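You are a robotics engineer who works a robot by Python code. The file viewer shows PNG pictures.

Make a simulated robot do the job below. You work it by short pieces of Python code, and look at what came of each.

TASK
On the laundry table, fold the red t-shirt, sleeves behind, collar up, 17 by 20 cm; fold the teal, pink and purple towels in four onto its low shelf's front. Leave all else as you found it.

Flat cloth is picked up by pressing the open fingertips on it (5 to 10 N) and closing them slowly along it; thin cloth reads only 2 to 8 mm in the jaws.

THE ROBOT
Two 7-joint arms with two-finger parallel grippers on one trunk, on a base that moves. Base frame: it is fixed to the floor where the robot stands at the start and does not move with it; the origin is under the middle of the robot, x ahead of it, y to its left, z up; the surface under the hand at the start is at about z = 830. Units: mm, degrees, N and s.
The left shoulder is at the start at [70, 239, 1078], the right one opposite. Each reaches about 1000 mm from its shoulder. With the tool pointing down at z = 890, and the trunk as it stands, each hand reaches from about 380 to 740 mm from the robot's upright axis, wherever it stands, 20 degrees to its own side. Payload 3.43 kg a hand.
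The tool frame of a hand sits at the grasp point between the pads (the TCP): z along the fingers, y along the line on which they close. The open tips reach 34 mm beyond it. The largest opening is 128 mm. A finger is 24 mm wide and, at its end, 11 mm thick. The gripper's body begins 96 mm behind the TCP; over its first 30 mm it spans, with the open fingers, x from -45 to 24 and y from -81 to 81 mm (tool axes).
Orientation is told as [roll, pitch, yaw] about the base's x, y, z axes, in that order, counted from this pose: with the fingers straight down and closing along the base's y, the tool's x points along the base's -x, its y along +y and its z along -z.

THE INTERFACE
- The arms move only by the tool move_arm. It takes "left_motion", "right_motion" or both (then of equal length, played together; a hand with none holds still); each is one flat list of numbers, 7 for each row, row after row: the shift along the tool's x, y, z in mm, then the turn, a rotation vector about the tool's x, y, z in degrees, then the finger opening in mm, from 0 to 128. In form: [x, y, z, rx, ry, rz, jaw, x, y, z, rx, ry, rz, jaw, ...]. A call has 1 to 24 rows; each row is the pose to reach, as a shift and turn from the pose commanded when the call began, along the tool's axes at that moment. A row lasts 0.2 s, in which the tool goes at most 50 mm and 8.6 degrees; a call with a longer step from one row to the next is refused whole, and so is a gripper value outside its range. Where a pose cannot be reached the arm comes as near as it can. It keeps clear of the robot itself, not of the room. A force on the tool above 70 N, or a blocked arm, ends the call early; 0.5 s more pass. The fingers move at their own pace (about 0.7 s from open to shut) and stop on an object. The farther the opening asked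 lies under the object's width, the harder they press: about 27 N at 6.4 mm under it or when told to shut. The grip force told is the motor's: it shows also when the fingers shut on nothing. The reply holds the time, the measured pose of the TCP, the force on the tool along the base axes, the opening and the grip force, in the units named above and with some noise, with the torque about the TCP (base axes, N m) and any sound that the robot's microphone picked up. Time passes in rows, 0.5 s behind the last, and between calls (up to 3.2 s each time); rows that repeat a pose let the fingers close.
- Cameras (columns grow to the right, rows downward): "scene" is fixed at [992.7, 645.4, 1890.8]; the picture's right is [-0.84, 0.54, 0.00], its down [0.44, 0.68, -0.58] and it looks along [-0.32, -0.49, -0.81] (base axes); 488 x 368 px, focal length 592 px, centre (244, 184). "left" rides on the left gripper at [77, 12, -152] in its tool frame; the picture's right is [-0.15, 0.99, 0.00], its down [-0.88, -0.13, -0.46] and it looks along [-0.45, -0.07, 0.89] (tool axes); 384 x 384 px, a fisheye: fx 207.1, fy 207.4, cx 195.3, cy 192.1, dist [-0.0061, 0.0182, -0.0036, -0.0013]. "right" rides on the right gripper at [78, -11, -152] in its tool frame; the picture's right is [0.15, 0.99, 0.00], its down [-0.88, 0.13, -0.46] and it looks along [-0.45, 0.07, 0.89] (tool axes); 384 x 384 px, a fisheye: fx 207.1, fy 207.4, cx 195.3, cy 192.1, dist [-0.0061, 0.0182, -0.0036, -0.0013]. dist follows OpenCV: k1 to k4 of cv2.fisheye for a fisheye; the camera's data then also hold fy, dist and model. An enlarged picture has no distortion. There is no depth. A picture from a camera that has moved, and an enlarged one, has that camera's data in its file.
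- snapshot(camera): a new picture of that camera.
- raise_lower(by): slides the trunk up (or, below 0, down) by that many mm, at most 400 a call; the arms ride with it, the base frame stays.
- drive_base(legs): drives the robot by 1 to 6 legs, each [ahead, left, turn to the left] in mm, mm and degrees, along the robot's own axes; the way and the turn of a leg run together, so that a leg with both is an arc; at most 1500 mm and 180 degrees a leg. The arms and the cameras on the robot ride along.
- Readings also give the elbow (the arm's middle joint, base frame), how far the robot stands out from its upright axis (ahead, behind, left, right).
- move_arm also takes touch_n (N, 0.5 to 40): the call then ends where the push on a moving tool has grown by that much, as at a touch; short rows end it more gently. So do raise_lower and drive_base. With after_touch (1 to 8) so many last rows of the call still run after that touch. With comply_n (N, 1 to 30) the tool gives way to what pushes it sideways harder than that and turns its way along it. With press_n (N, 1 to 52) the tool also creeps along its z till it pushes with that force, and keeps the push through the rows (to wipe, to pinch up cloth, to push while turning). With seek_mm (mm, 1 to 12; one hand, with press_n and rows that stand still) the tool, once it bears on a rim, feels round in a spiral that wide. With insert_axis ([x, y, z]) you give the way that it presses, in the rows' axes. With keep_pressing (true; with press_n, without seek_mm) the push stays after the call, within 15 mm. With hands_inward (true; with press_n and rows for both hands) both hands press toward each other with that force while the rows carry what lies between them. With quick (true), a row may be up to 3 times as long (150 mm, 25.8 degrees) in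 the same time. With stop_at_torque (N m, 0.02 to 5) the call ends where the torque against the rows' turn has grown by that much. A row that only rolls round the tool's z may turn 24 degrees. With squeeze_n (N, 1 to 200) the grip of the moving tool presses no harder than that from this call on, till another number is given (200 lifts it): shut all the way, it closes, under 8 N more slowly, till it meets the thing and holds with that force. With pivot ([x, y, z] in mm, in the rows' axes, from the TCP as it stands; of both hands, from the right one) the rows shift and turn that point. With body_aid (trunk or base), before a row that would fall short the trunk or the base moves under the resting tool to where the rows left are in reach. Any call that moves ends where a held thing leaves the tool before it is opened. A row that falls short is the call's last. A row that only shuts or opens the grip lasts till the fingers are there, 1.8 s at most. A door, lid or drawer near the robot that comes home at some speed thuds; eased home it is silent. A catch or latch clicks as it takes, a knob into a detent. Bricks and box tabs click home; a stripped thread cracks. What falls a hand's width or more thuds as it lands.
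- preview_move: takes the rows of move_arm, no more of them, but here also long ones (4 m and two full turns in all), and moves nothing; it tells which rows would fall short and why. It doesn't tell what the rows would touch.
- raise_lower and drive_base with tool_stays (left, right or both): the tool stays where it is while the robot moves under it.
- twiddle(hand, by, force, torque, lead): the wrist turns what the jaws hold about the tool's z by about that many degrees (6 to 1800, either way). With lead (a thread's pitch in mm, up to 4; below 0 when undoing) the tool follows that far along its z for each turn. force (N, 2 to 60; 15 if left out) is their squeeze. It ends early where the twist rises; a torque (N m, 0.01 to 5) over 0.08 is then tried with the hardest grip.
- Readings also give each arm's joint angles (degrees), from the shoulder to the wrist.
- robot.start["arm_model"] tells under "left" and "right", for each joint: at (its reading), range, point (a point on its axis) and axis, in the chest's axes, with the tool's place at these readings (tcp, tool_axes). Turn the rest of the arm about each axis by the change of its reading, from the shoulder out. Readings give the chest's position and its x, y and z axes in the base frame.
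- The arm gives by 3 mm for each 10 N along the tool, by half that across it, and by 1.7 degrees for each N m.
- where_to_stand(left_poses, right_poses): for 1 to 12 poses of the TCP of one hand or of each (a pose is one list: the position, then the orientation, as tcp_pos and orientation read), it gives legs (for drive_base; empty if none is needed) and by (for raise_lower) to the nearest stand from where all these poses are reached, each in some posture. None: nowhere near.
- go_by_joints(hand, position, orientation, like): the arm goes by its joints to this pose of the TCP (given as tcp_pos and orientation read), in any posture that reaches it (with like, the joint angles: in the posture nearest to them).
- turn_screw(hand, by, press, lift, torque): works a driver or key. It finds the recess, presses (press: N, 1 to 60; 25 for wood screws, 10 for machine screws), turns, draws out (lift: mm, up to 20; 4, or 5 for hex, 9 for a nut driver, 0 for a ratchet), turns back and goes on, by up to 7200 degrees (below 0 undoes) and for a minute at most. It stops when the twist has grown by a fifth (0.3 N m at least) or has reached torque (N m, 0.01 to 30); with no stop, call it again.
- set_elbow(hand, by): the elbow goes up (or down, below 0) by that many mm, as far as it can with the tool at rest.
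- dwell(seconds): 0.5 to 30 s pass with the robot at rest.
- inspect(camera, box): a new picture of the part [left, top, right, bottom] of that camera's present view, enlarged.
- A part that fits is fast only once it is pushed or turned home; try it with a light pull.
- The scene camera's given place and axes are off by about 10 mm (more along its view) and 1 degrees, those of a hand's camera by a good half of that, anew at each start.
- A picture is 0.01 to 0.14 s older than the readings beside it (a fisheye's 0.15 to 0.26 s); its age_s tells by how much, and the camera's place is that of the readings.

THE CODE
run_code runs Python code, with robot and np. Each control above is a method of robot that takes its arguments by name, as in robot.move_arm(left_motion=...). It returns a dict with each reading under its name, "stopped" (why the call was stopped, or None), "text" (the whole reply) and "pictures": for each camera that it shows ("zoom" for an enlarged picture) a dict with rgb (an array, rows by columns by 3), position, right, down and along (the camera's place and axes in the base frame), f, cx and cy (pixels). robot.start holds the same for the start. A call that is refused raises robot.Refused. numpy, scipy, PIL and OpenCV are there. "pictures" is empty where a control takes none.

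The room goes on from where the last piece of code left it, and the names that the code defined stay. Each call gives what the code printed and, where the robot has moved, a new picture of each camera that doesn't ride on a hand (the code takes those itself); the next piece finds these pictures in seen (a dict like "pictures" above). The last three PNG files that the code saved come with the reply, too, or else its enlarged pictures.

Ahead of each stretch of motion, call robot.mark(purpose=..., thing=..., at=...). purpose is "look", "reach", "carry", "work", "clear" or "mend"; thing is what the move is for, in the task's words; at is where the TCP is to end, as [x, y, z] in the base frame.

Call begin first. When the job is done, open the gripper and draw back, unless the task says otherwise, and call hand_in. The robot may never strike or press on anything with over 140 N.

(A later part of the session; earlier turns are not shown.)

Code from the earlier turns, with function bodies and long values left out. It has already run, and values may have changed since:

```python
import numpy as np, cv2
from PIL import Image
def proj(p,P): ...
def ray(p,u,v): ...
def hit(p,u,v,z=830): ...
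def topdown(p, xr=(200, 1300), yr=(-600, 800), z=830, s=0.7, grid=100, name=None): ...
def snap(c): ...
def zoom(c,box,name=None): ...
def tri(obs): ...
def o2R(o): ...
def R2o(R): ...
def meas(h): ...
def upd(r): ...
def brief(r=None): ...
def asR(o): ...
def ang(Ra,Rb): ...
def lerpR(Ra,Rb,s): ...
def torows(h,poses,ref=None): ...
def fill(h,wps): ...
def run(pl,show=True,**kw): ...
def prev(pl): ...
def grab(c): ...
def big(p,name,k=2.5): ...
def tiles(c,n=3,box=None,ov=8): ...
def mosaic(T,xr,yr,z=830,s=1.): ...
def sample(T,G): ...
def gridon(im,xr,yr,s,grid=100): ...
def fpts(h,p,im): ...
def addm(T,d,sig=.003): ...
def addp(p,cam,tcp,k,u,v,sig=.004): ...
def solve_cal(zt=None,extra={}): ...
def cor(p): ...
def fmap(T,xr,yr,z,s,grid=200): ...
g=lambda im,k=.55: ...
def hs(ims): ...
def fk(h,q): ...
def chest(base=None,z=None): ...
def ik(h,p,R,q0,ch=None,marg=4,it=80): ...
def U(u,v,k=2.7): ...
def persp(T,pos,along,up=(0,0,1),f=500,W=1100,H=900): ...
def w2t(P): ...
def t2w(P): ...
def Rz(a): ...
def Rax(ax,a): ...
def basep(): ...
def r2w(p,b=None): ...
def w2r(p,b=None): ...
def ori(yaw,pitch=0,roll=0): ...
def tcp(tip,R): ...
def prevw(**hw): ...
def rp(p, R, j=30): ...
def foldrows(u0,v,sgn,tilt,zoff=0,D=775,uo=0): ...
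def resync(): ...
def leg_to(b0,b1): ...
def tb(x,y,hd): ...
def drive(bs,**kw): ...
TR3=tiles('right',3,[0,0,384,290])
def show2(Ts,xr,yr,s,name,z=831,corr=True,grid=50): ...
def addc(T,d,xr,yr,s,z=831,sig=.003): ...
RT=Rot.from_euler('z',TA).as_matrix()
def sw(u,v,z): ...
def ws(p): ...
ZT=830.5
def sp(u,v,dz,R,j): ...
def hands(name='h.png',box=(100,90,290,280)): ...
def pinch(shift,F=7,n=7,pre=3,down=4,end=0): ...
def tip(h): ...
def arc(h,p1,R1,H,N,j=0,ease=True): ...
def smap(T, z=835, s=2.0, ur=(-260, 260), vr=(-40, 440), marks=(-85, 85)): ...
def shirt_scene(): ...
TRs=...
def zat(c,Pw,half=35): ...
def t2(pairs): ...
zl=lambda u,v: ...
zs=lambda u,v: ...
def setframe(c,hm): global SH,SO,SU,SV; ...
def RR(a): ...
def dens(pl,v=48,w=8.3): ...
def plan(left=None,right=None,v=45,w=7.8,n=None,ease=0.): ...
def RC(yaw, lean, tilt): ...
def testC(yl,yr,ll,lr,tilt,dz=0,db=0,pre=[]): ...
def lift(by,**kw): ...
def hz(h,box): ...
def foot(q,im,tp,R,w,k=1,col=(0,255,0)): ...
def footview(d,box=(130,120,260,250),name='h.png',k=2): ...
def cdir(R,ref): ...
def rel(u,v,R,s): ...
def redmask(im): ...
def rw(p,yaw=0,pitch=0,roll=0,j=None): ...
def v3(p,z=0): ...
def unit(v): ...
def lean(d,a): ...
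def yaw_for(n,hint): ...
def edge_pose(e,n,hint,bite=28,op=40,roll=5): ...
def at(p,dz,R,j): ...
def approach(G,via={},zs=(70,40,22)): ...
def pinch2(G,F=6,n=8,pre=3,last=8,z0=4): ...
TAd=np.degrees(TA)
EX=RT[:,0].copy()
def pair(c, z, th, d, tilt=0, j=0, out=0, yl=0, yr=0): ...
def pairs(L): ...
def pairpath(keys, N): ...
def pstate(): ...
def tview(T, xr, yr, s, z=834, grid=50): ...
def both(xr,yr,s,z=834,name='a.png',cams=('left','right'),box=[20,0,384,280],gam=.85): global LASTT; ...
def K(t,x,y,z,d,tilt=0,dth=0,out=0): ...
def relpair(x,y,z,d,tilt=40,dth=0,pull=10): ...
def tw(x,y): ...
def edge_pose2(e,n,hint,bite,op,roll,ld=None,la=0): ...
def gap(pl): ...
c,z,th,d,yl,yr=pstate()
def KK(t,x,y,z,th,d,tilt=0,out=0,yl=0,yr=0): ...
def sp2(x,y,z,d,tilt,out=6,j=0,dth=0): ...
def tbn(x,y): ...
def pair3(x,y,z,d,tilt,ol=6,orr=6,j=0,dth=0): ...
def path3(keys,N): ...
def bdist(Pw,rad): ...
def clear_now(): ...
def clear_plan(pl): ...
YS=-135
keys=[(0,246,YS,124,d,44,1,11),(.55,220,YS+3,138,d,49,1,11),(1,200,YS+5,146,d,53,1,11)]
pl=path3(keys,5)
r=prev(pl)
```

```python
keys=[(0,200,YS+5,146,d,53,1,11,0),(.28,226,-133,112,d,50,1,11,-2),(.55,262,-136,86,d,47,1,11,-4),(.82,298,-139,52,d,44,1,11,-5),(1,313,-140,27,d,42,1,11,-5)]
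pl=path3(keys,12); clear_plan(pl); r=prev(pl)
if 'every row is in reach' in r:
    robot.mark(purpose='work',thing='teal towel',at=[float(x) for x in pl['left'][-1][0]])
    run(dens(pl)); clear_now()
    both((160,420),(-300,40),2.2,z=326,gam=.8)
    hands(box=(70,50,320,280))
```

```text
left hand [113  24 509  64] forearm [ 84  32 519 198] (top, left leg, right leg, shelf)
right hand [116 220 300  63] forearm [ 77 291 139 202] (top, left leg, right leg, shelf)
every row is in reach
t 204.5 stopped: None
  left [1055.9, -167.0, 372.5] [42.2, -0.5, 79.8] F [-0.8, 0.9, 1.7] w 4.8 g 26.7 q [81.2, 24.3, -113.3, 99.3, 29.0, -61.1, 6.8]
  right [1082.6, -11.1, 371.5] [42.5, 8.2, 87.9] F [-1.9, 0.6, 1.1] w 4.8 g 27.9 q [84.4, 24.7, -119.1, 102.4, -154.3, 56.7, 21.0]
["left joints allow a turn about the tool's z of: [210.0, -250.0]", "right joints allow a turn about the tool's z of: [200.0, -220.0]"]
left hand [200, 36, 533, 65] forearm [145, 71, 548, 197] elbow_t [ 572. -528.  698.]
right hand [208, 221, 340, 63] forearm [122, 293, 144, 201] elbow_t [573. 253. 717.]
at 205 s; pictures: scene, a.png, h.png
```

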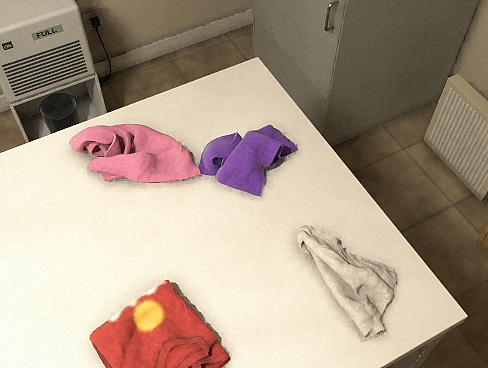

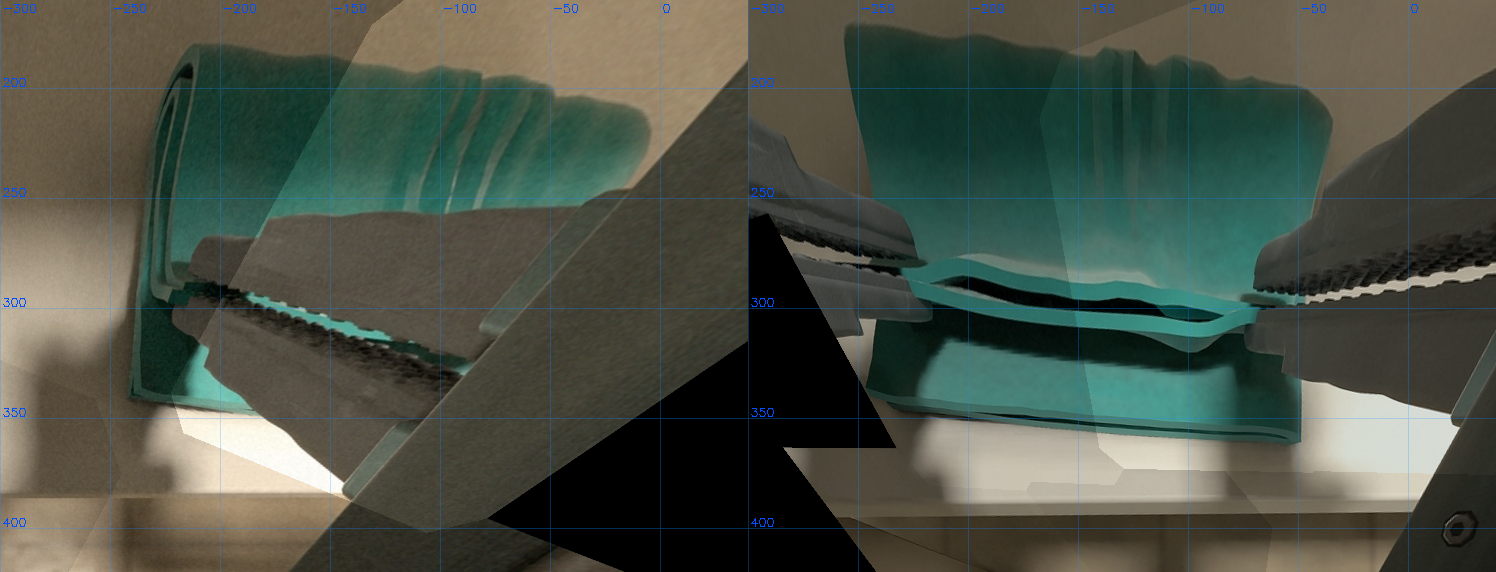

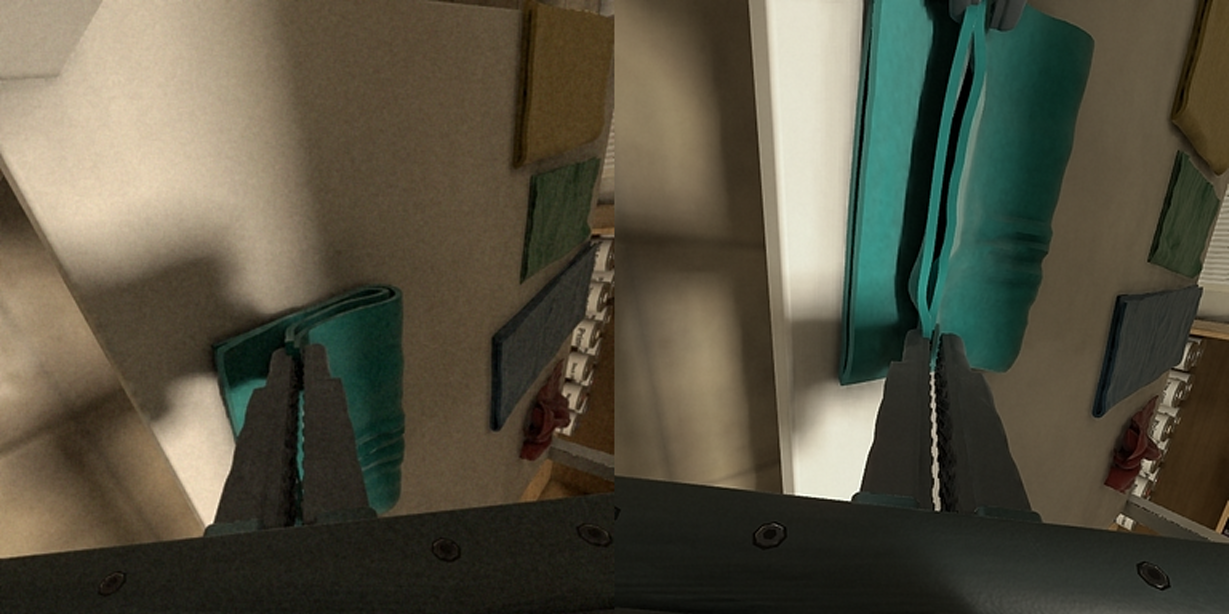

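```python
def rel3(x,y,z,d,tilt,dth,pull,ol=1,orr=11,jo=17):
    seq=[(pull*.5,-1,0,0),(pull,-2,0,0),(pull+1,-1,0,13),(pull+4,0,0,jo),(pull+13,2,0,jo),(pull+26,6,-1,jo),(pull+42,16,-3,jo),(pull+64,38,-7,20),(pull+92,70,-13,26),(pull+122,105,-19,32)]
    s=np.tan(np.radians(dth))
    return pairs([pair3(x+dx,y+s*min(dx,pull+26),z+dz,d,tilt+t,ol,orr,j,dth*(1 if dx<pull+60 else .5)) for dx,dz,t,j in seq])
pl=rel3(313,-140,27,d,42,-5,16); clear_plan(pl); r=prev(pl)
if 'every row is in reach' in r:
    robot.mark(purpose='clear',thing='teal towel',at=[float(x) for x in pl['left'][-1][0]])
    run(dens(pl)); clear_now()
    both((160,420),(-300,40),2.2,z=330,gam=.8)
    hands(box=(170,50,384,264))
```

```text
left hand [118  42 534  62] forearm [112  77 551 201] (top, left leg, right leg, shelf)
right hand [126 225 341  62] forearm [114 297 139 205] (top, left leg, right leg, shelf)
every row is in reach
t 207.1 stopped: None
  left [1187.4, -179.7, 482.9] [23.0, -0.8, 82.4] F [-1.3, 0.8, 0.2] w 31.8 g 0.1 q [93.8, 28.4, -106.5, 119.9, 61.5, -75.5, 4.8]
  right [1207.4, -22.9, 482.0] [23.4, 10.1, 87.2] F [-0.6, 0.1, 0.4] w 32.2 g 0.0 q [100.7, 29.9, -116.4, 122.7, -121.0, 60.1, 14.0]
["left joints allow a turn about the tool's z of: [200.0, -200.0]", "right joints allow a turn about the tool's z of: [200.0, -210.0]"]
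left hand [116, 114, 536, 205] forearm [111, 115, 555, 364] elbow_t [ 577. -555.  789.]
right hand [126, 257, 353, 207] forearm [116, 323, 145, 363] elbow_t [588. 288. 829.]
at 207 s; pictures: scene, a.png, h.png
```

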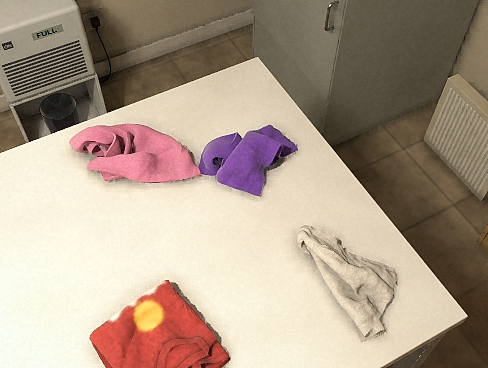

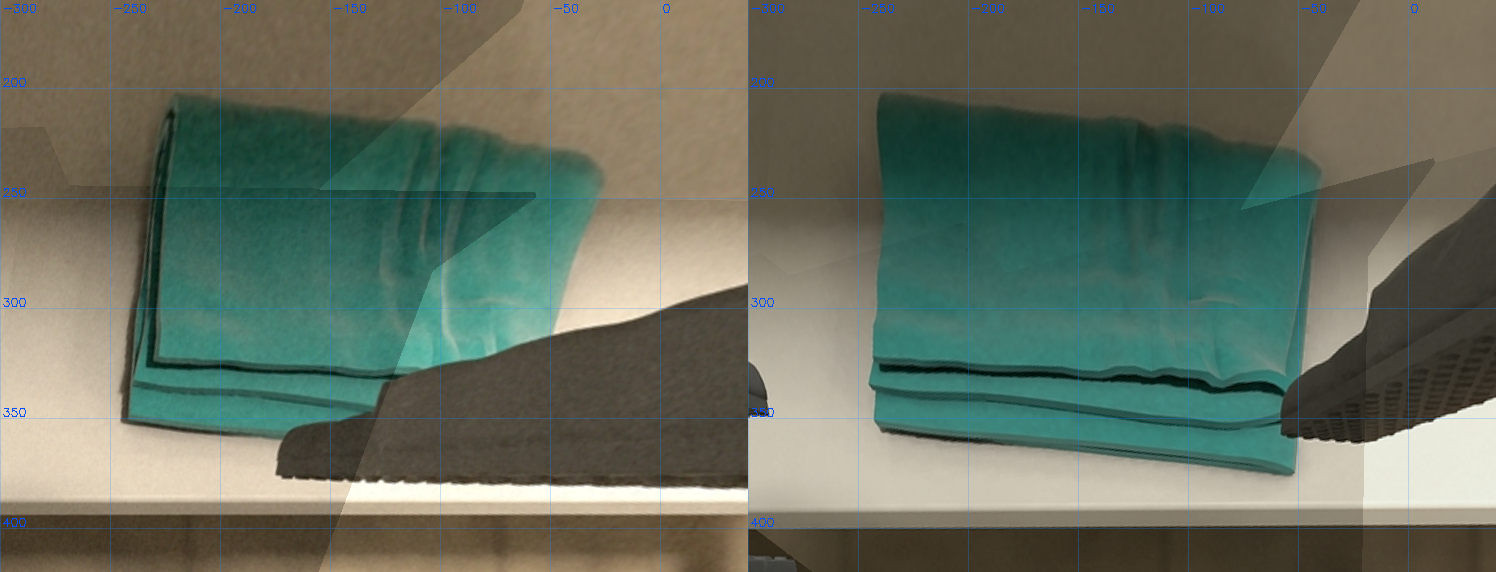

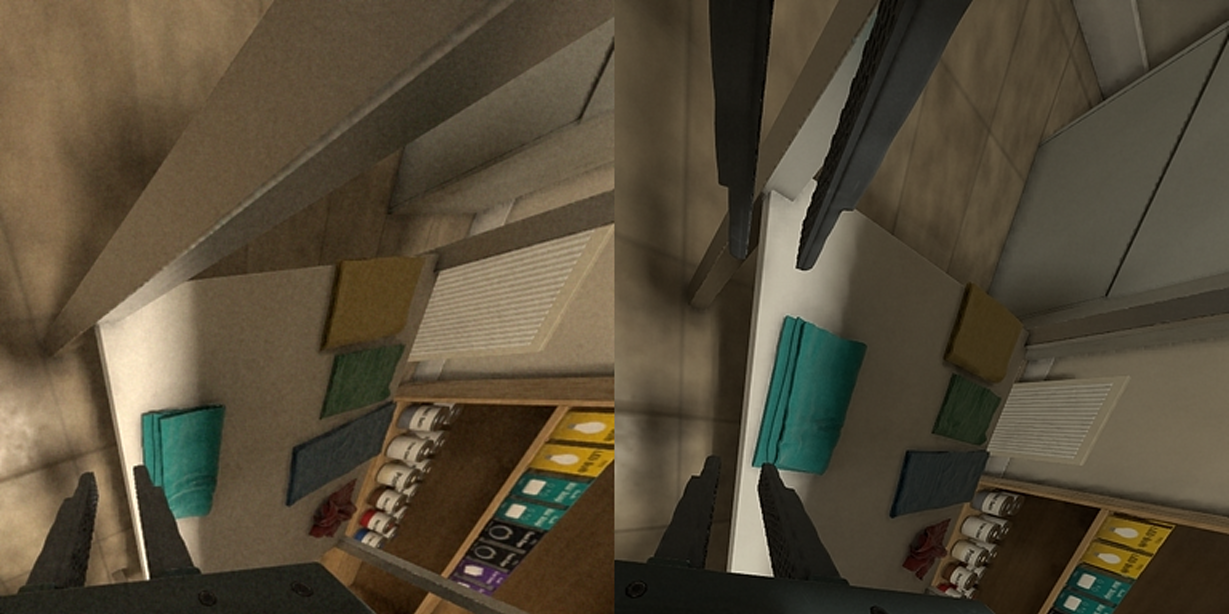

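```python
HT=180+TAd
def tp_(x,y,z,yaw=0,tilt=0,j=40): R=lean(EX,tilt)@ori(HT+yaw); return (tcp(t2w([x,y,z]),R),R,j)
pl=plan(left=[tp_(520,-250,540,-55,14),tp_(545,-290,600,-10,8)],right=[tp_(520,-20,540,-60,14),tp_(545,10,600,-20,8)])
clear_plan(pl); print(gap(pl)); r=prev(pl)
if 'every row is in reach' in r:
    robot.mark(purpose='reach',thing='pink towel',at=[float(x) for x in t2w([250,-290,1114])])
    run(pl); clear_now()
    lift(400); lift(80)
    drive([tbn(745,-170)])
    both((-330,200),(-430,130),1.35,z=845,cams=('left','right'))
    Image.fromarray(g(tview(tiles('scene',3),(-330,200),(-430,130),1.6,845),.9)).save('b.png')
```

```text
left hand [ 99 107 549 232] forearm [116 124 561 391] (top, left leg, right leg, shelf)
right hand [ 97 272 310 234] forearm [121 331 156 390] (top, left leg, right leg, shelf)
[49, 55, 55, 57, 61, 75, 91, 109, 119, 121, 126]
every row is in reach
t 209.9 stopped: None
  left [1270.4, -255.2, 633.6] [1.4, -7.7, 165.2] F [-0.2, 1.3, 0.5] w 38.9 g 0.0 q [105.3, 39.3, -91.4, 127.1, 96.4, -89.2, 77.7]
  right [1294.7, 42.5, 633.6] [2.7, -7.5, 155.5] F [-0.3, 0.3, -0.3] w 41.1 g 0.0 q [122.6, 36.0, -112.9, 127.1, -78.7, 72.1, -75.0]
["left joints allow a turn about the tool's z of: [250.0, -90.0]", "right joints allow a turn about the tool's z of: [260.0, -100.0]"]
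left hand [112, 120, 579, 377] forearm [132, 157, 625, 529] elbow_t [ 628. -625.  864.]
right hand [105, 313, 310, 377] forearm [133, 366, 238, 530] elbow_t [656. 328. 957.]
t 215.2 stopped: None
  left [1270.6, -255.2, 1032.2] [1.5, -7.7, 165.1] F [-0.1, 0.3, -1.1] w 38.9 g 0.0 q [105.4, 39.3, -91.6, 127.5, 96.3, -89.0, 77.9]
  right [1293.8, 42.5, 1032.3] [2.8, -7.5, 155.5] F [-0.2, 0.0, -0.3] w 41.1 g 0.2 q [123.0, 35.8, -113.7, 127.3, -78.7, 71.5, -74.9]
chest [1767.6, -144.6, 1171.7]
t 216.8 stopped: None
  left [1269.9, -255.2, 1112.5] [1.4, -7.7, 165.1] F [-0.7, -0.2, -0.6] w 38.9 g 0.1 q [105.5, 39.3, -91.6, 127.4, 96.4, -89.0, 77.8]
  right [1293.7, 41.8, 1112.9] [2.7, -7.5, 155.5] F [-0.1, 0.2, -0.9] w 41.1 g 0.2 q [123.2, 35.8, -113.7, 127.3, -78.5, 71.4, -74.9]
chest [1766.9, -144.7, 1251.0]
legs [[293.2, 32.8, 0.3]]
t 219.3 stopped: None
  left [979.3, -266.6, 1114.6] [1.5, -7.9, 165.4] F [-0.7, 0.1, -0.5] w 38.9 g 0.1 q [105.6, 39.3, -91.5, 127.5, 96.5, -89.1, 77.9]
  right [1001.8, 30.8, 1114.9] [2.8, -7.6, 155.7] F [-0.6, 0.4, 0.0] w 41.1 g 0.1 q [123.4, 35.8, -113.6, 127.4, -78.4, 71.5, -74.8]
base [1479.2, -155.7, 175.6] want [1476.4 -151.1  175.5] table frame [ 748. -174.    0.] out [520.0, 300.0, 550.0, 540.0]
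at 219 s; pictures: scene, a.png, b.png
```

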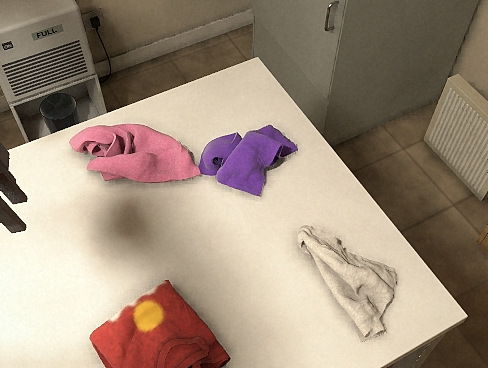

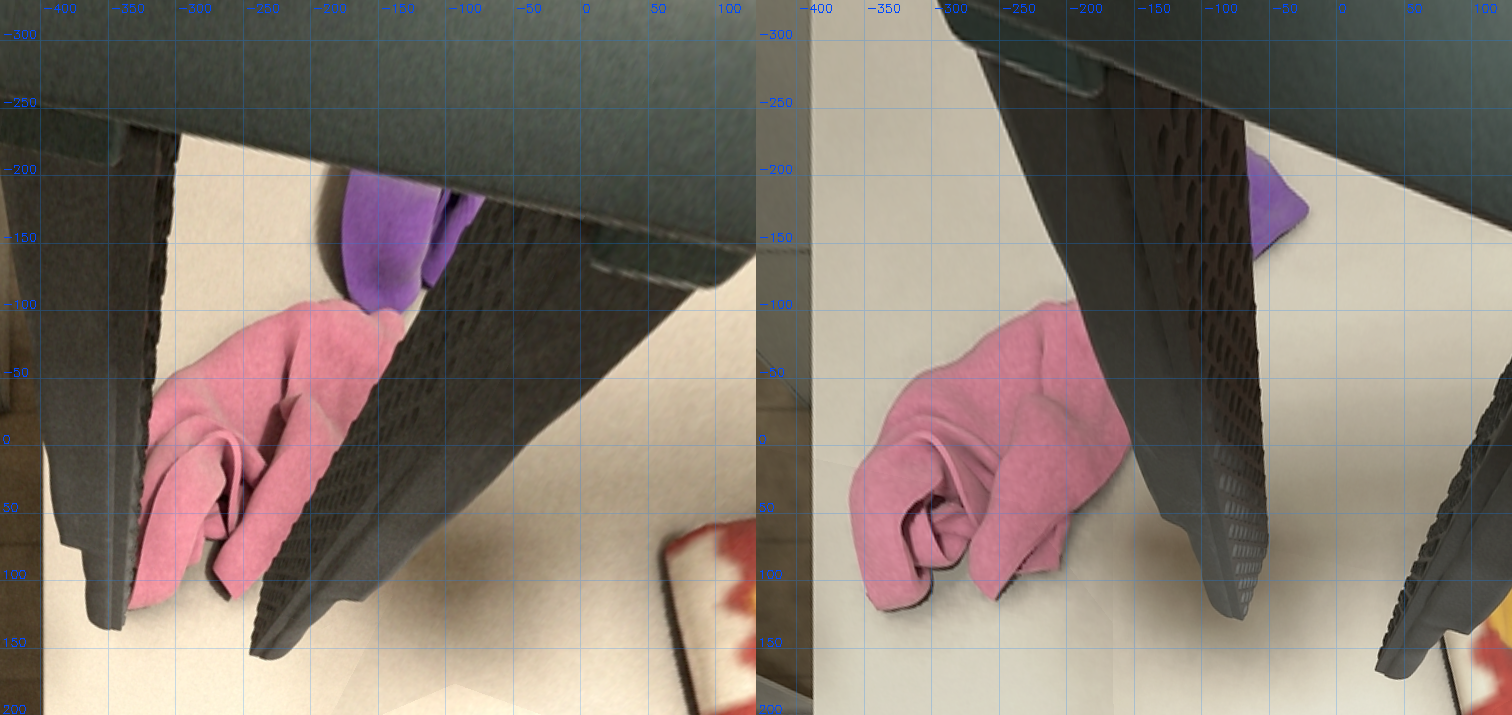

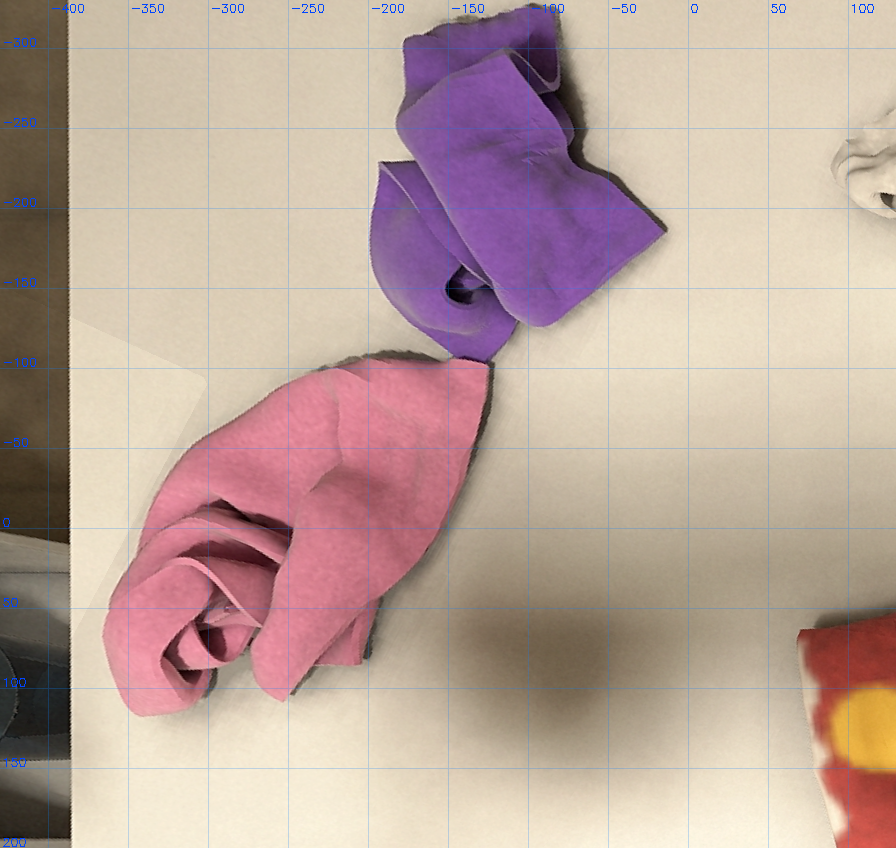

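```python
Zp=[zat('scene',t2w([60,-260,845]),32),zat('left',t2w([70,-260,845]),32),zat('right',t2w([70,-260,845]),28)]
Image.fromarray(cv2.resize(hs([g(z['rgb'],.9) for z in Zp]),None,fx=1.4,fy=1.4,interpolation=cv2.INTER_CUBIC)).save('a.png')
Zq=[zat('scene',t2w([-70,-160,845]),32),zat('left',t2w([-80,-150,845]),24)]
Image.fromarray(cv2.resize(hs([g(z['rgb'],.9) for z in Zq]),None,fx=1.6,fy=1.6,interpolation=cv2.INTER_CUBIC)).save('b.png')
cT=[cor(p) for p in TRs]+[]
im,_=persp([cor(p) for p in TR3],cor(TR3[0])['position'],t2w([0,-230,845])-cor(TR3[0])['position'],f=900,W=800,H=600); Image.fromarray(im).save('c.png')
```

```text
at 219 s; pictures: a.png, b.png, c.png
```

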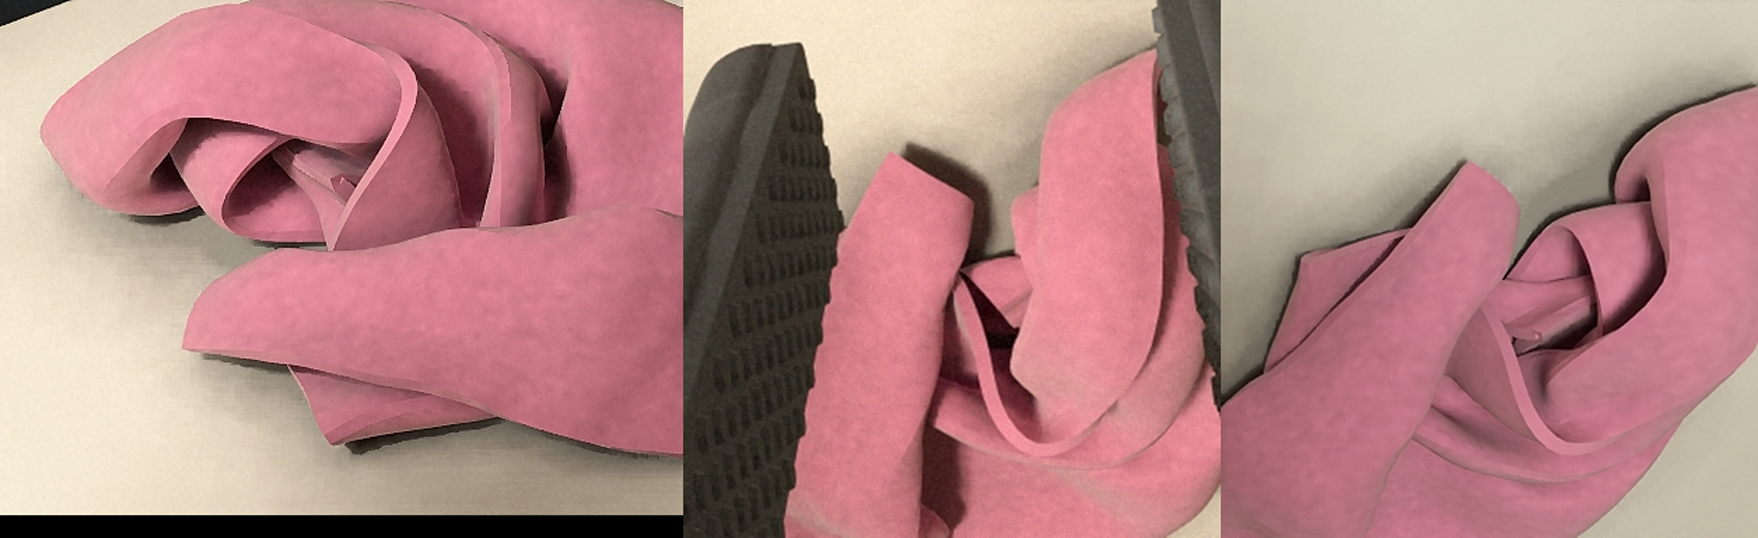

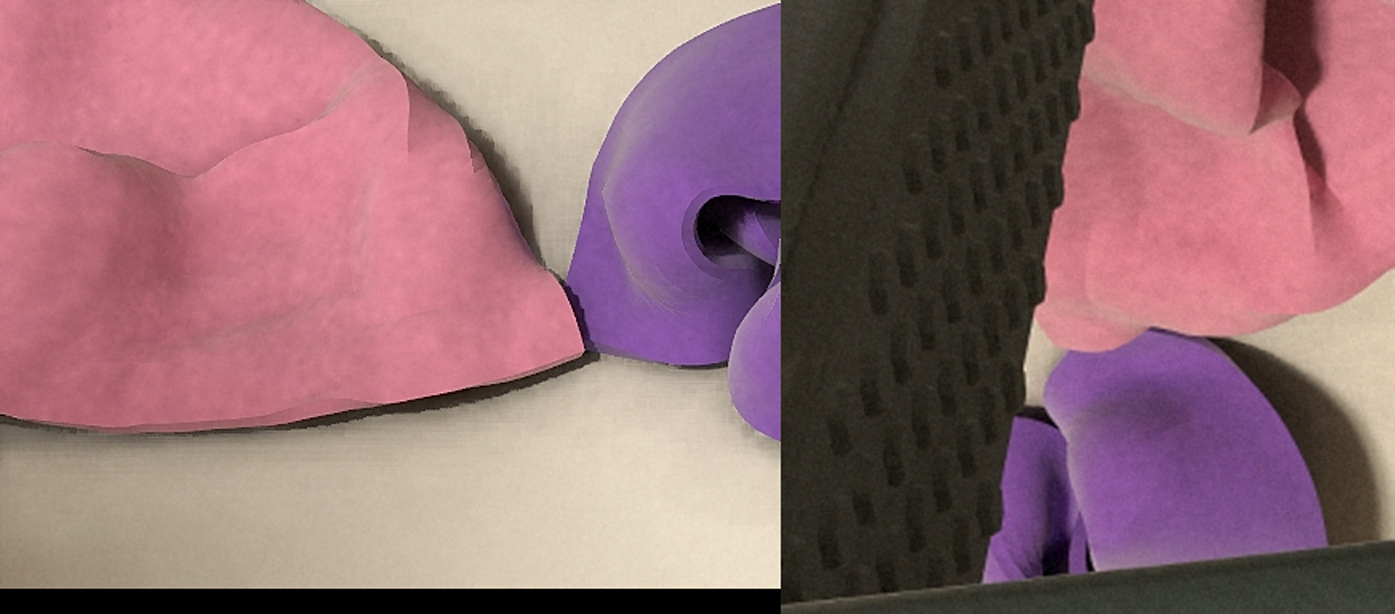

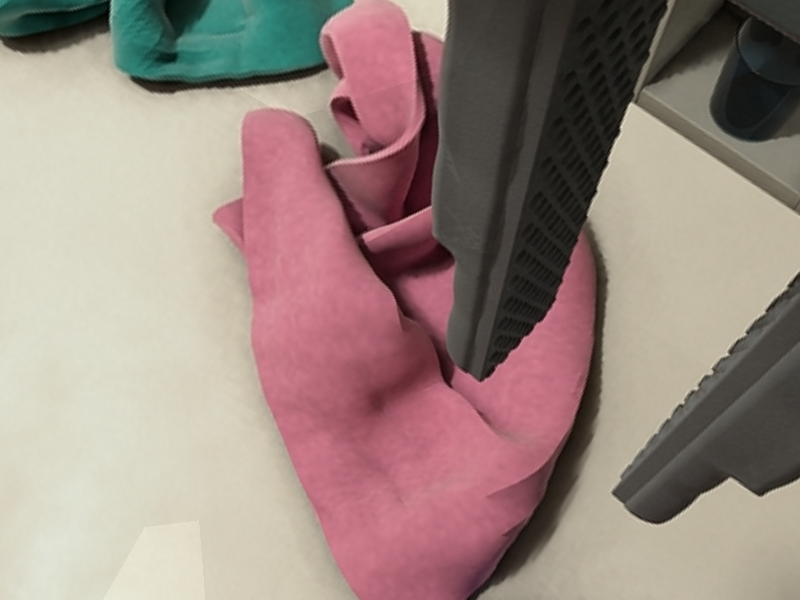

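```python
def t3(pairs_):
    X,e=tri(pairs_); return (w2t(X)-[0,0,ZT]).round(1),e
S_=lambda u,v:(Zp[0],u/1.4,v/1.4); L_=lambda u,v:(Zp[1],(u-683.2)/1.4,v/1.4); R_=lambda u,v:(Zp[2],(u-1220.8)/1.4,v/1.4)
print('b',t3([S_(183,348),L_(892,152),R_(1467,160)]),t3([L_(892,152),R_(1467,160)]))
print('b2',t3([L_(973,203),R_(1520,208)]))
print('c',t3([S_(332,444),R_(1302,253)]))
for z in(4,10,16,22):
    print(z,'d',w2t(hit(Zq[0],584/1.6,350/1.6,ZT+z)).round()[:2],w2t(hit(Zq[0],400/1.6,400/1.6,ZT+z)).round()[:2],w2t(hit(Zq[0],150/1.6,430/1.6,ZT+z)).round()[:2],'b edge',w2t(hit(*R_(1410,232),ZT+z)).round()[:2],w2t(hit(*S_(290,365),ZT+z)).round()[:2],w2t(hit(*S_(500,418),ZT+z)).round()[:2])
```

```text
b (array([ 110.8, -256.3,    9.4]), [2.6, 1.4, 2.0]) (array([ 113.4, -255.6,   11.4]), [0.7, 0.7])
b2 (array([  93.4, -272.4,   15.3]), [2.1, 2.1])
c (array([  84.7, -211.8,    2.8]), [1.6, 1.6])
4 d [-105. -133.] [ -60. -140.] [  -5. -160.] b edge [  87. -244.] [  84. -243.] [  41. -199.]
10 d [-103. -129.] [ -59. -136.] [  -4. -156.] b edge [  91. -241.] [  85. -238.] [  42. -195.]
16 d [-101. -125.] [ -57. -132.] [  -3. -151.] b edge [  95. -238.] [  86. -233.] [  43. -190.]
22 d [-100. -121.] [ -56. -128.] [  -2. -147.] b edge [  99. -235.] [  86. -229.] [  44. -186.]
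at 219 s; pictures: none, as the robot has not moved
```

```python
def tn(n): return (RT@v3(n))[:2]
G={'left':edge_pose(tw(101,-249.5),tn((-.51,-.86)),HT-20,18,30,6),'right':edge_pose(tw(-84,-133.5),tn((-.15,-.99)),HT,25,38,5)}
robot.mark(purpose='reach',thing='pink towel',at=[float(x) for x in G['left'][0]+[0,0,65]])
drive([tbn(678,-185)])
pl=approach(G,{'right':[at(tw(-50,-110),150,ori(HT-10),38)]},zs=(90,55,34))
print(gap(pl)); r=prev(pl)
if 'every row is in reach' in r:
    run(pl)
    footview({'left':(G['left'][0]+[0,0,10],G['left'][1],30),'right':(G['right'][0]+[0,0,5],G['right'][1],38)},box=(130,105,260,235))
```

```text
legs [[70.1, 10.6, -0.1]]
t 221.3 stopped: None
  left [906.1, -270.9, 1113.4] [1.5, -7.7, 165.3] F [0.0, 0.9, 0.7] w 38.9 g 0.1 q [105.6, 39.3, -91.5, 127.4, 96.5, -89.1, 77.8]
  right [928.9, 26.6, 1113.7] [2.8, -7.5, 155.7] F [-0.1, -0.1, -0.5] w 41.1 g 0.1 q [123.3, 35.8, -113.7, 127.3, -78.4, 71.5, -74.9]
base [1406.6, -157.1, 175.4] want [1408.5 -160.8  175.5] table frame [ 676. -181.    0.] out [520.0, 300.0, 550.0, 540.0]
[115, 112, 109, 98, 91, 88, 83, 78, 75, 75, 75]
every row is in reach
t 224.7 stopped: None
  left [828.9, -179.3, 898.6] [5.8, -0.3, 145.0] F [-0.7, 0.0, -0.3] w 30.0 g 0.1 q [87.0, 21.1, -103.3, 102.3, 79.9, -81.0, 52.5]
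  right [653.0, -52.2, 898.1] [5.0, -0.1, 166.6] F [-0.2, 0.0, -0.1] w 38.1 g 0.0 q [90.1, 8.1, -112.7, 54.5, -73.3, 67.5, -127.9]
["left joints allow a turn about the tool's z of: [220.0, -120.0]", "right joints allow a turn about the tool's z of: [310.0, -40.0]"]
at 225 s; pictures: scene, h.png
```

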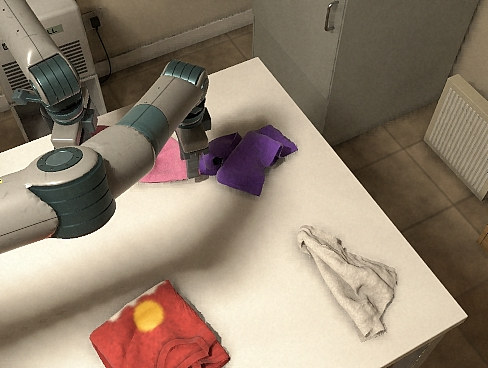

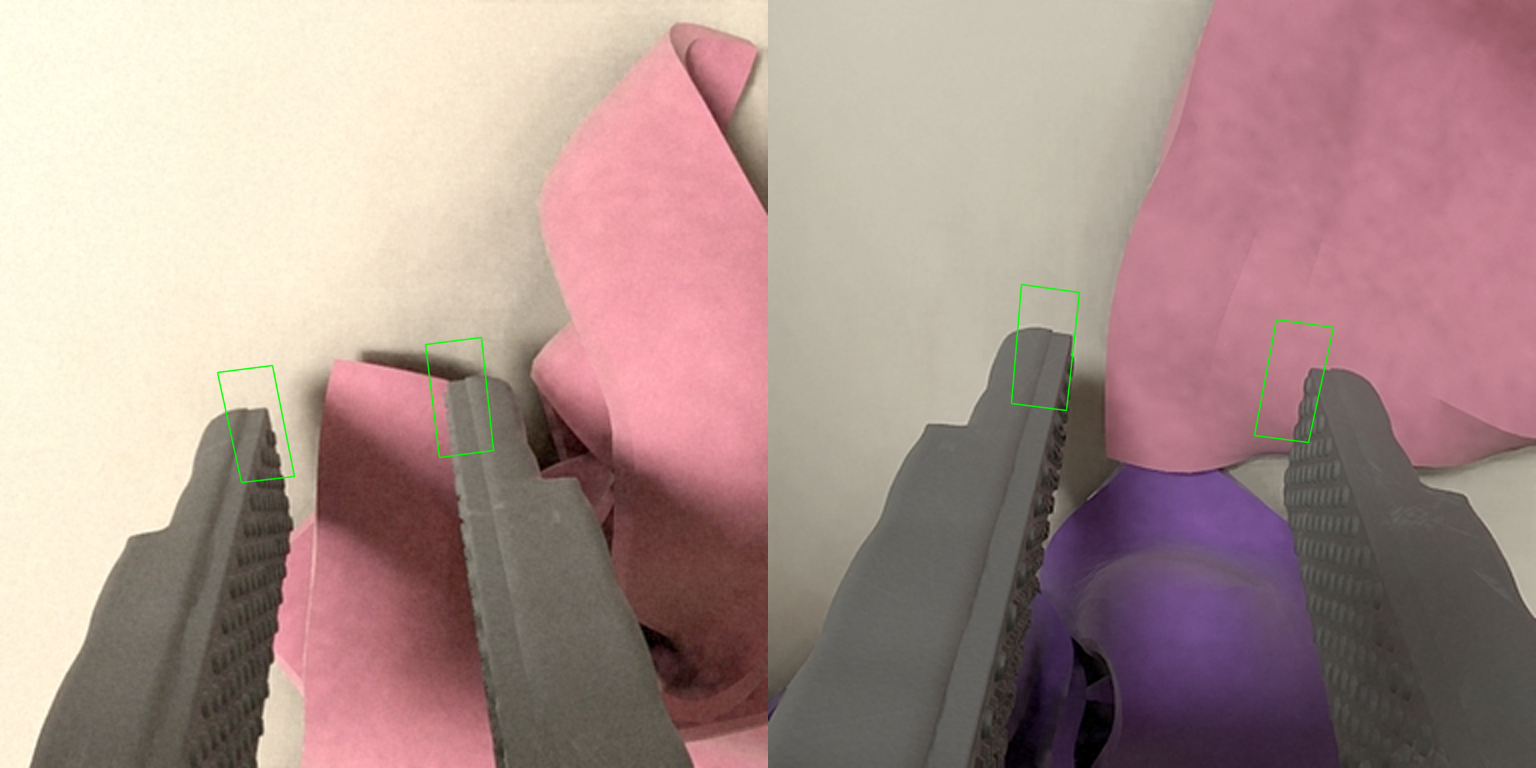

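```python
G={'left':edge_pose(tw(101-4.3+1.5,-249.5+2.6+2.6),tn((-.51,-.86)),HT-20,18,30,5),'right':edge_pose(tw(-83,-129),tn((-.15,-.99)),HT,25,38,5)}
def pinch3(G,F=6,n=7,last=9,z0=4,zs=(20,)):
    pl={}
    for h,(p,R,j,d1) in G.items():
        P_=lambda x,w:(tcp(x,R),R,w); d1=np.asarray(d1,float); Z=np.array([0,0,z0[h] if isinstance(z0,dict) else z0])
        pl[h]=[P_(p+[0,0,z],j) for z in zs]+[P_(p+Z+[0,0,5],j)]+[P_(p+Z,j)]*3+[P_(p+Z+d1*k/n,j+(last-j)*k/(n-1) if k<n else 0) for k in range(1,n+1)]+[P_(p+Z+d1,0)]*3
    return run(pl,press_n=F)
robot.mark(purpose='reach',thing='pink towel',at=[float(x) for x in G['left'][0]+[0,0,39]])
run({h:[at(p,z,R,j) for z in(22,13)] for h,(p,R,j,d_) in G.items()},show=False)
pinch3(G,F=4.5,z0={'left':6,'right':4},zs=())
hands(box=(130,105,260,235))
```

```text
["left joints allow a turn about the tool's z of: [220.0, -120.0]", "right joints allow a turn about the tool's z of: [310.0, -40.0]"]
t 228.8 stopped: None
  left [820.2, -182.3, 869.6] [4.9, 0.0, 144.7] F [1.1, 1.1, 5.1] w 3.7 g 27.0 q [84.1, 21.2, -103.7, 99.0, 78.3, -78.9, 49.4]
  right [650.5, -61.8, 868.0] [5.0, -0.2, 166.7] F [-0.2, 1.4, 5.6] w 3.3 g 25.9 q [86.9, 5.7, -112.6, 50.2, -74.3, 66.4, -129.5]
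["left joints allow a turn about the tool's z of: [220.0, -140.0]", "right joints allow a turn about the tool's z of: [310.0, -40.0]"]
at 229 s; pictures: scene, h.png
```

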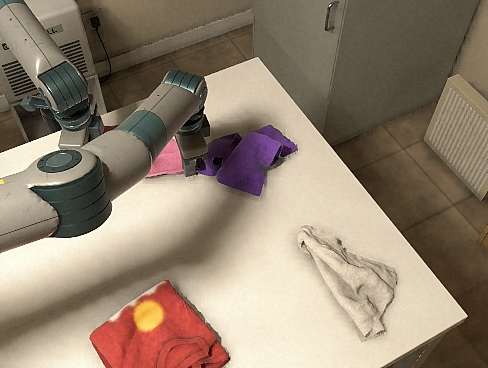

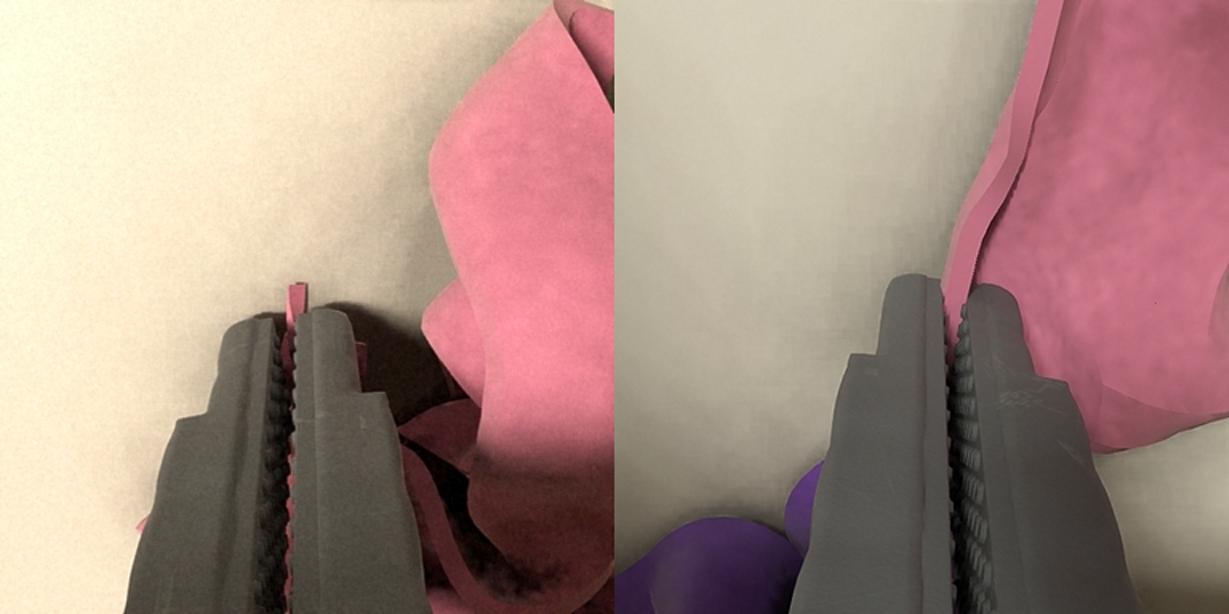

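```python
c,z,th,d,yl,yr=pstate(); ct=w2t(v3(c)); print(ct,z,th,d,yl,yr)
YW=-205
keys=[KK(0,ct[0],ct[1],z,th,d,5,0,yl,yr),KK(.07,ct[0],ct[1],z+16,th,d,3,0,yl,yr),KK(.36,ct[0]+40,ct[1]-25,190,th-14,215,0,0,yl/2,yr/2),KK(.68,130,YW-10,350,th-42,216,0,0),KK(1,270,YW,425,90+TAd,216,-10,0)]
pl=pairpath(keys,22); print(gap(pl))
r=prev(pl)
if 'every row is in reach' in r:
    robot.mark(purpose='work',thing='pink towel',at=[float(x) for x in pl['left'][-1][0]])
    run(dens(pl))
    hands(box=(80,40,320,280))
```

```text
[   2.8903695  -202.01222336    0.        ] 4.42692327289808 144.5908726563375 207.13031996516327 0.1091273436624931 22.109127343662493
[62, 62, 62, 63, 64, 64, 64, 64, 64, 63, 63, 63, 63, 63, 63, 63, 63, 63, 63, 63, 63, 63]
every row is in reach
t 233.7 stopped: None
  left [986.9, -255.6, 1287.1] [-9.7, 0.2, 85.7] F [-0.4, 2.0, -0.5] w 3.3 g 26.7 q [118.0, 33.7, -79.9, 114.2, 132.2, -103.1, -1.4]
  right [1002.6, -40.8, 1287.4] [-10.2, -0.1, 85.7] F [0.5, -1.7, -1.3] w 3.0 g 25.1 q [140.3, 26.4, -109.5, 111.5, -36.8, 84.3, -17.7]
["left joints allow a turn about the tool's z of: [180.0, -220.0]", "right joints allow a turn about the tool's z of: [220.0, -180.0]"]
at 234 s; pictures: scene, h.png
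```

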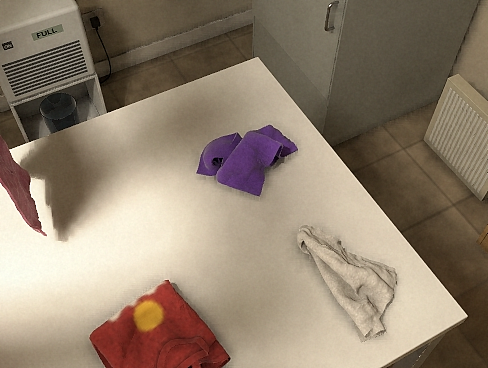

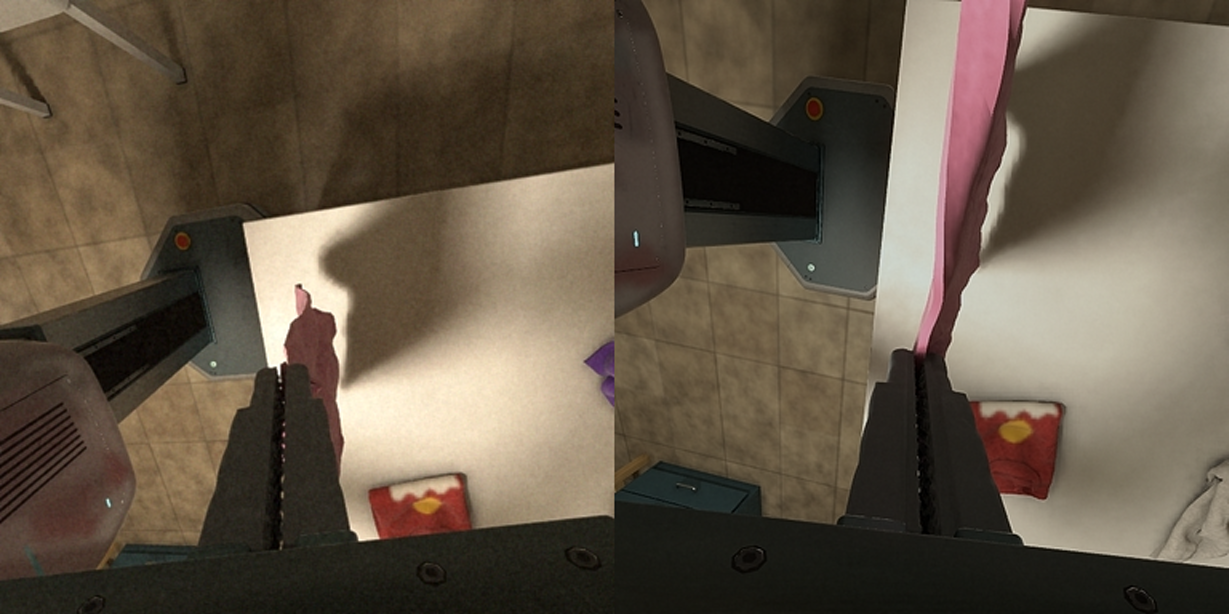

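```python
q=zoom('scene',[0,130,140,250]); q['cam']='scene'; q=cor(q); Image.fromarray(cv2.resize(q['rgb'],None,fx=2,fy=2,interpolation=cv2.INTER_CUBIC)).save('a.png')
cS=cor(dict(snap('scene'),cam='scene'))
for z in(0,15,30,45): print(z,w2t(hit(cS,46,236,ZT+z)).round())
print('shadow',w2t(hit(cS,66,241,ZT)).round())
```

```text
0 [ 238. -144.  830.]
15 [ 238. -133.  846.]
30 [ 237. -123.  860.]
45 [ 237. -112.  876.]
shadow [ 207. -113.  830.]
at 238 s; pictures: a.png
```

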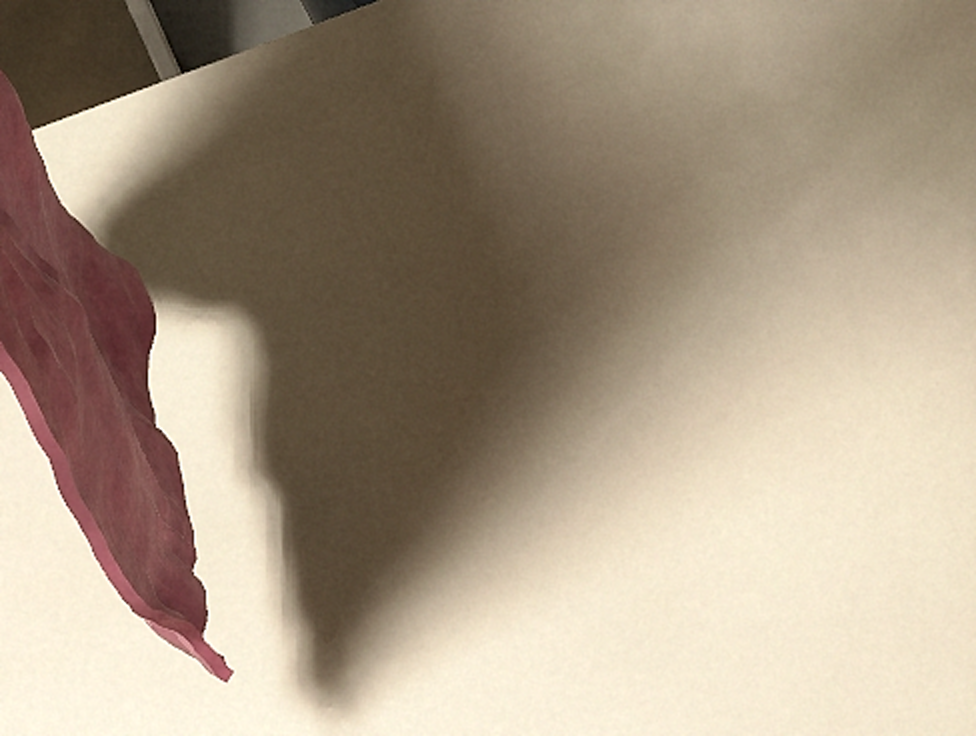

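```python
robot.mark(purpose='work',thing='pink towel',at=[float(x) for x in t2w([100,YW-107,1040])])
drive([tbn(858,-205)])
c,z,th,d,yl,yr=pstate(); ct=w2t(v3(c)); print(ct,z,th,d,yl,yr)
keys=[KK(0,ct[0],ct[1],z,th,d,-10,0,yl,yr),KK(.2,478,YW,280,90+TAd,214,-14),KK(.36,468,YW,130,90+TAd,213,-14),KK(.47,415,YW,62,90+TAd,213,-10),KK(.68,270,YW,62,90+TAd,213,-4),KK(.87,145,YW,110,90+TAd,213,2),KK(1,96,YW,168,90+TAd,213,6)]
pl=pairpath(keys,24); clear_plan(pl)
r=prev(pl)
if 'every row is in reach' in r:
    run(dens(pl))
    both((60,480),(-420,0),1.7)
    hands(box=(20,10,340,280))
```

```text
legs [[-182.2, 23.4, 0.1]]
t 240.6 stopped: None
  left [1166.7, -293.8, 1287.0] [-9.7, 0.2, 85.8] F [-0.4, 2.4, -1.0] w 3.3 g 26.8 q [118.0, 33.7, -79.9, 114.3, 132.3, -103.1, -1.3]
  right [1181.4, -78.7, 1287.5] [-10.2, -0.1, 85.8] F [-0.8, -2.0, -1.1] w 3.0 g 25.3 q [140.3, 26.4, -109.5, 111.5, -36.8, 84.3, -17.7]
base [1588.2, -196.3, 175.8] want [1586.3 -194.9  175.5] table frame [ 860. -206.    0.] out [510.0, 300.0, 520.0, 480.0]
[ 452.18441998 -228.79179475    0.        ] 423.26184326240013 86.01263230926237 215.7758201534194 -0.2126323092624034 -0.2126323092624034
left hand [120 156 660 630] forearm [277 310 706 787] (top, left leg, right leg, shelf)
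right hand [120 287 462 630] forearm [277 390 504 787] (top, left leg, right leg, shelf)
every row is in reach
t 246.2 stopped: None
  left [822.3, -241.2, 1032.2] [5.8, 0.3, 85.3] F [0.0, 0.7, -0.8] w 3.0 g 27.1 q [94.7, 17.6, -96.1, 67.8, 91.1, -83.7, -40.1]
  right [839.1, -29.3, 1032.1] [6.2, 0.1, 85.7] F [0.0, -0.3, -0.7] w 3.0 g 25.5 q [105.4, 15.6, -117.7, 69.0, -72.0, 70.0, -42.0]
["left joints allow a turn about the tool's z of: [130.0, -210.0]", "right joints allow a turn about the tool's z of: [220.0, -130.0]"]
at 247 s; pictures: scene, a.png, h.png
```

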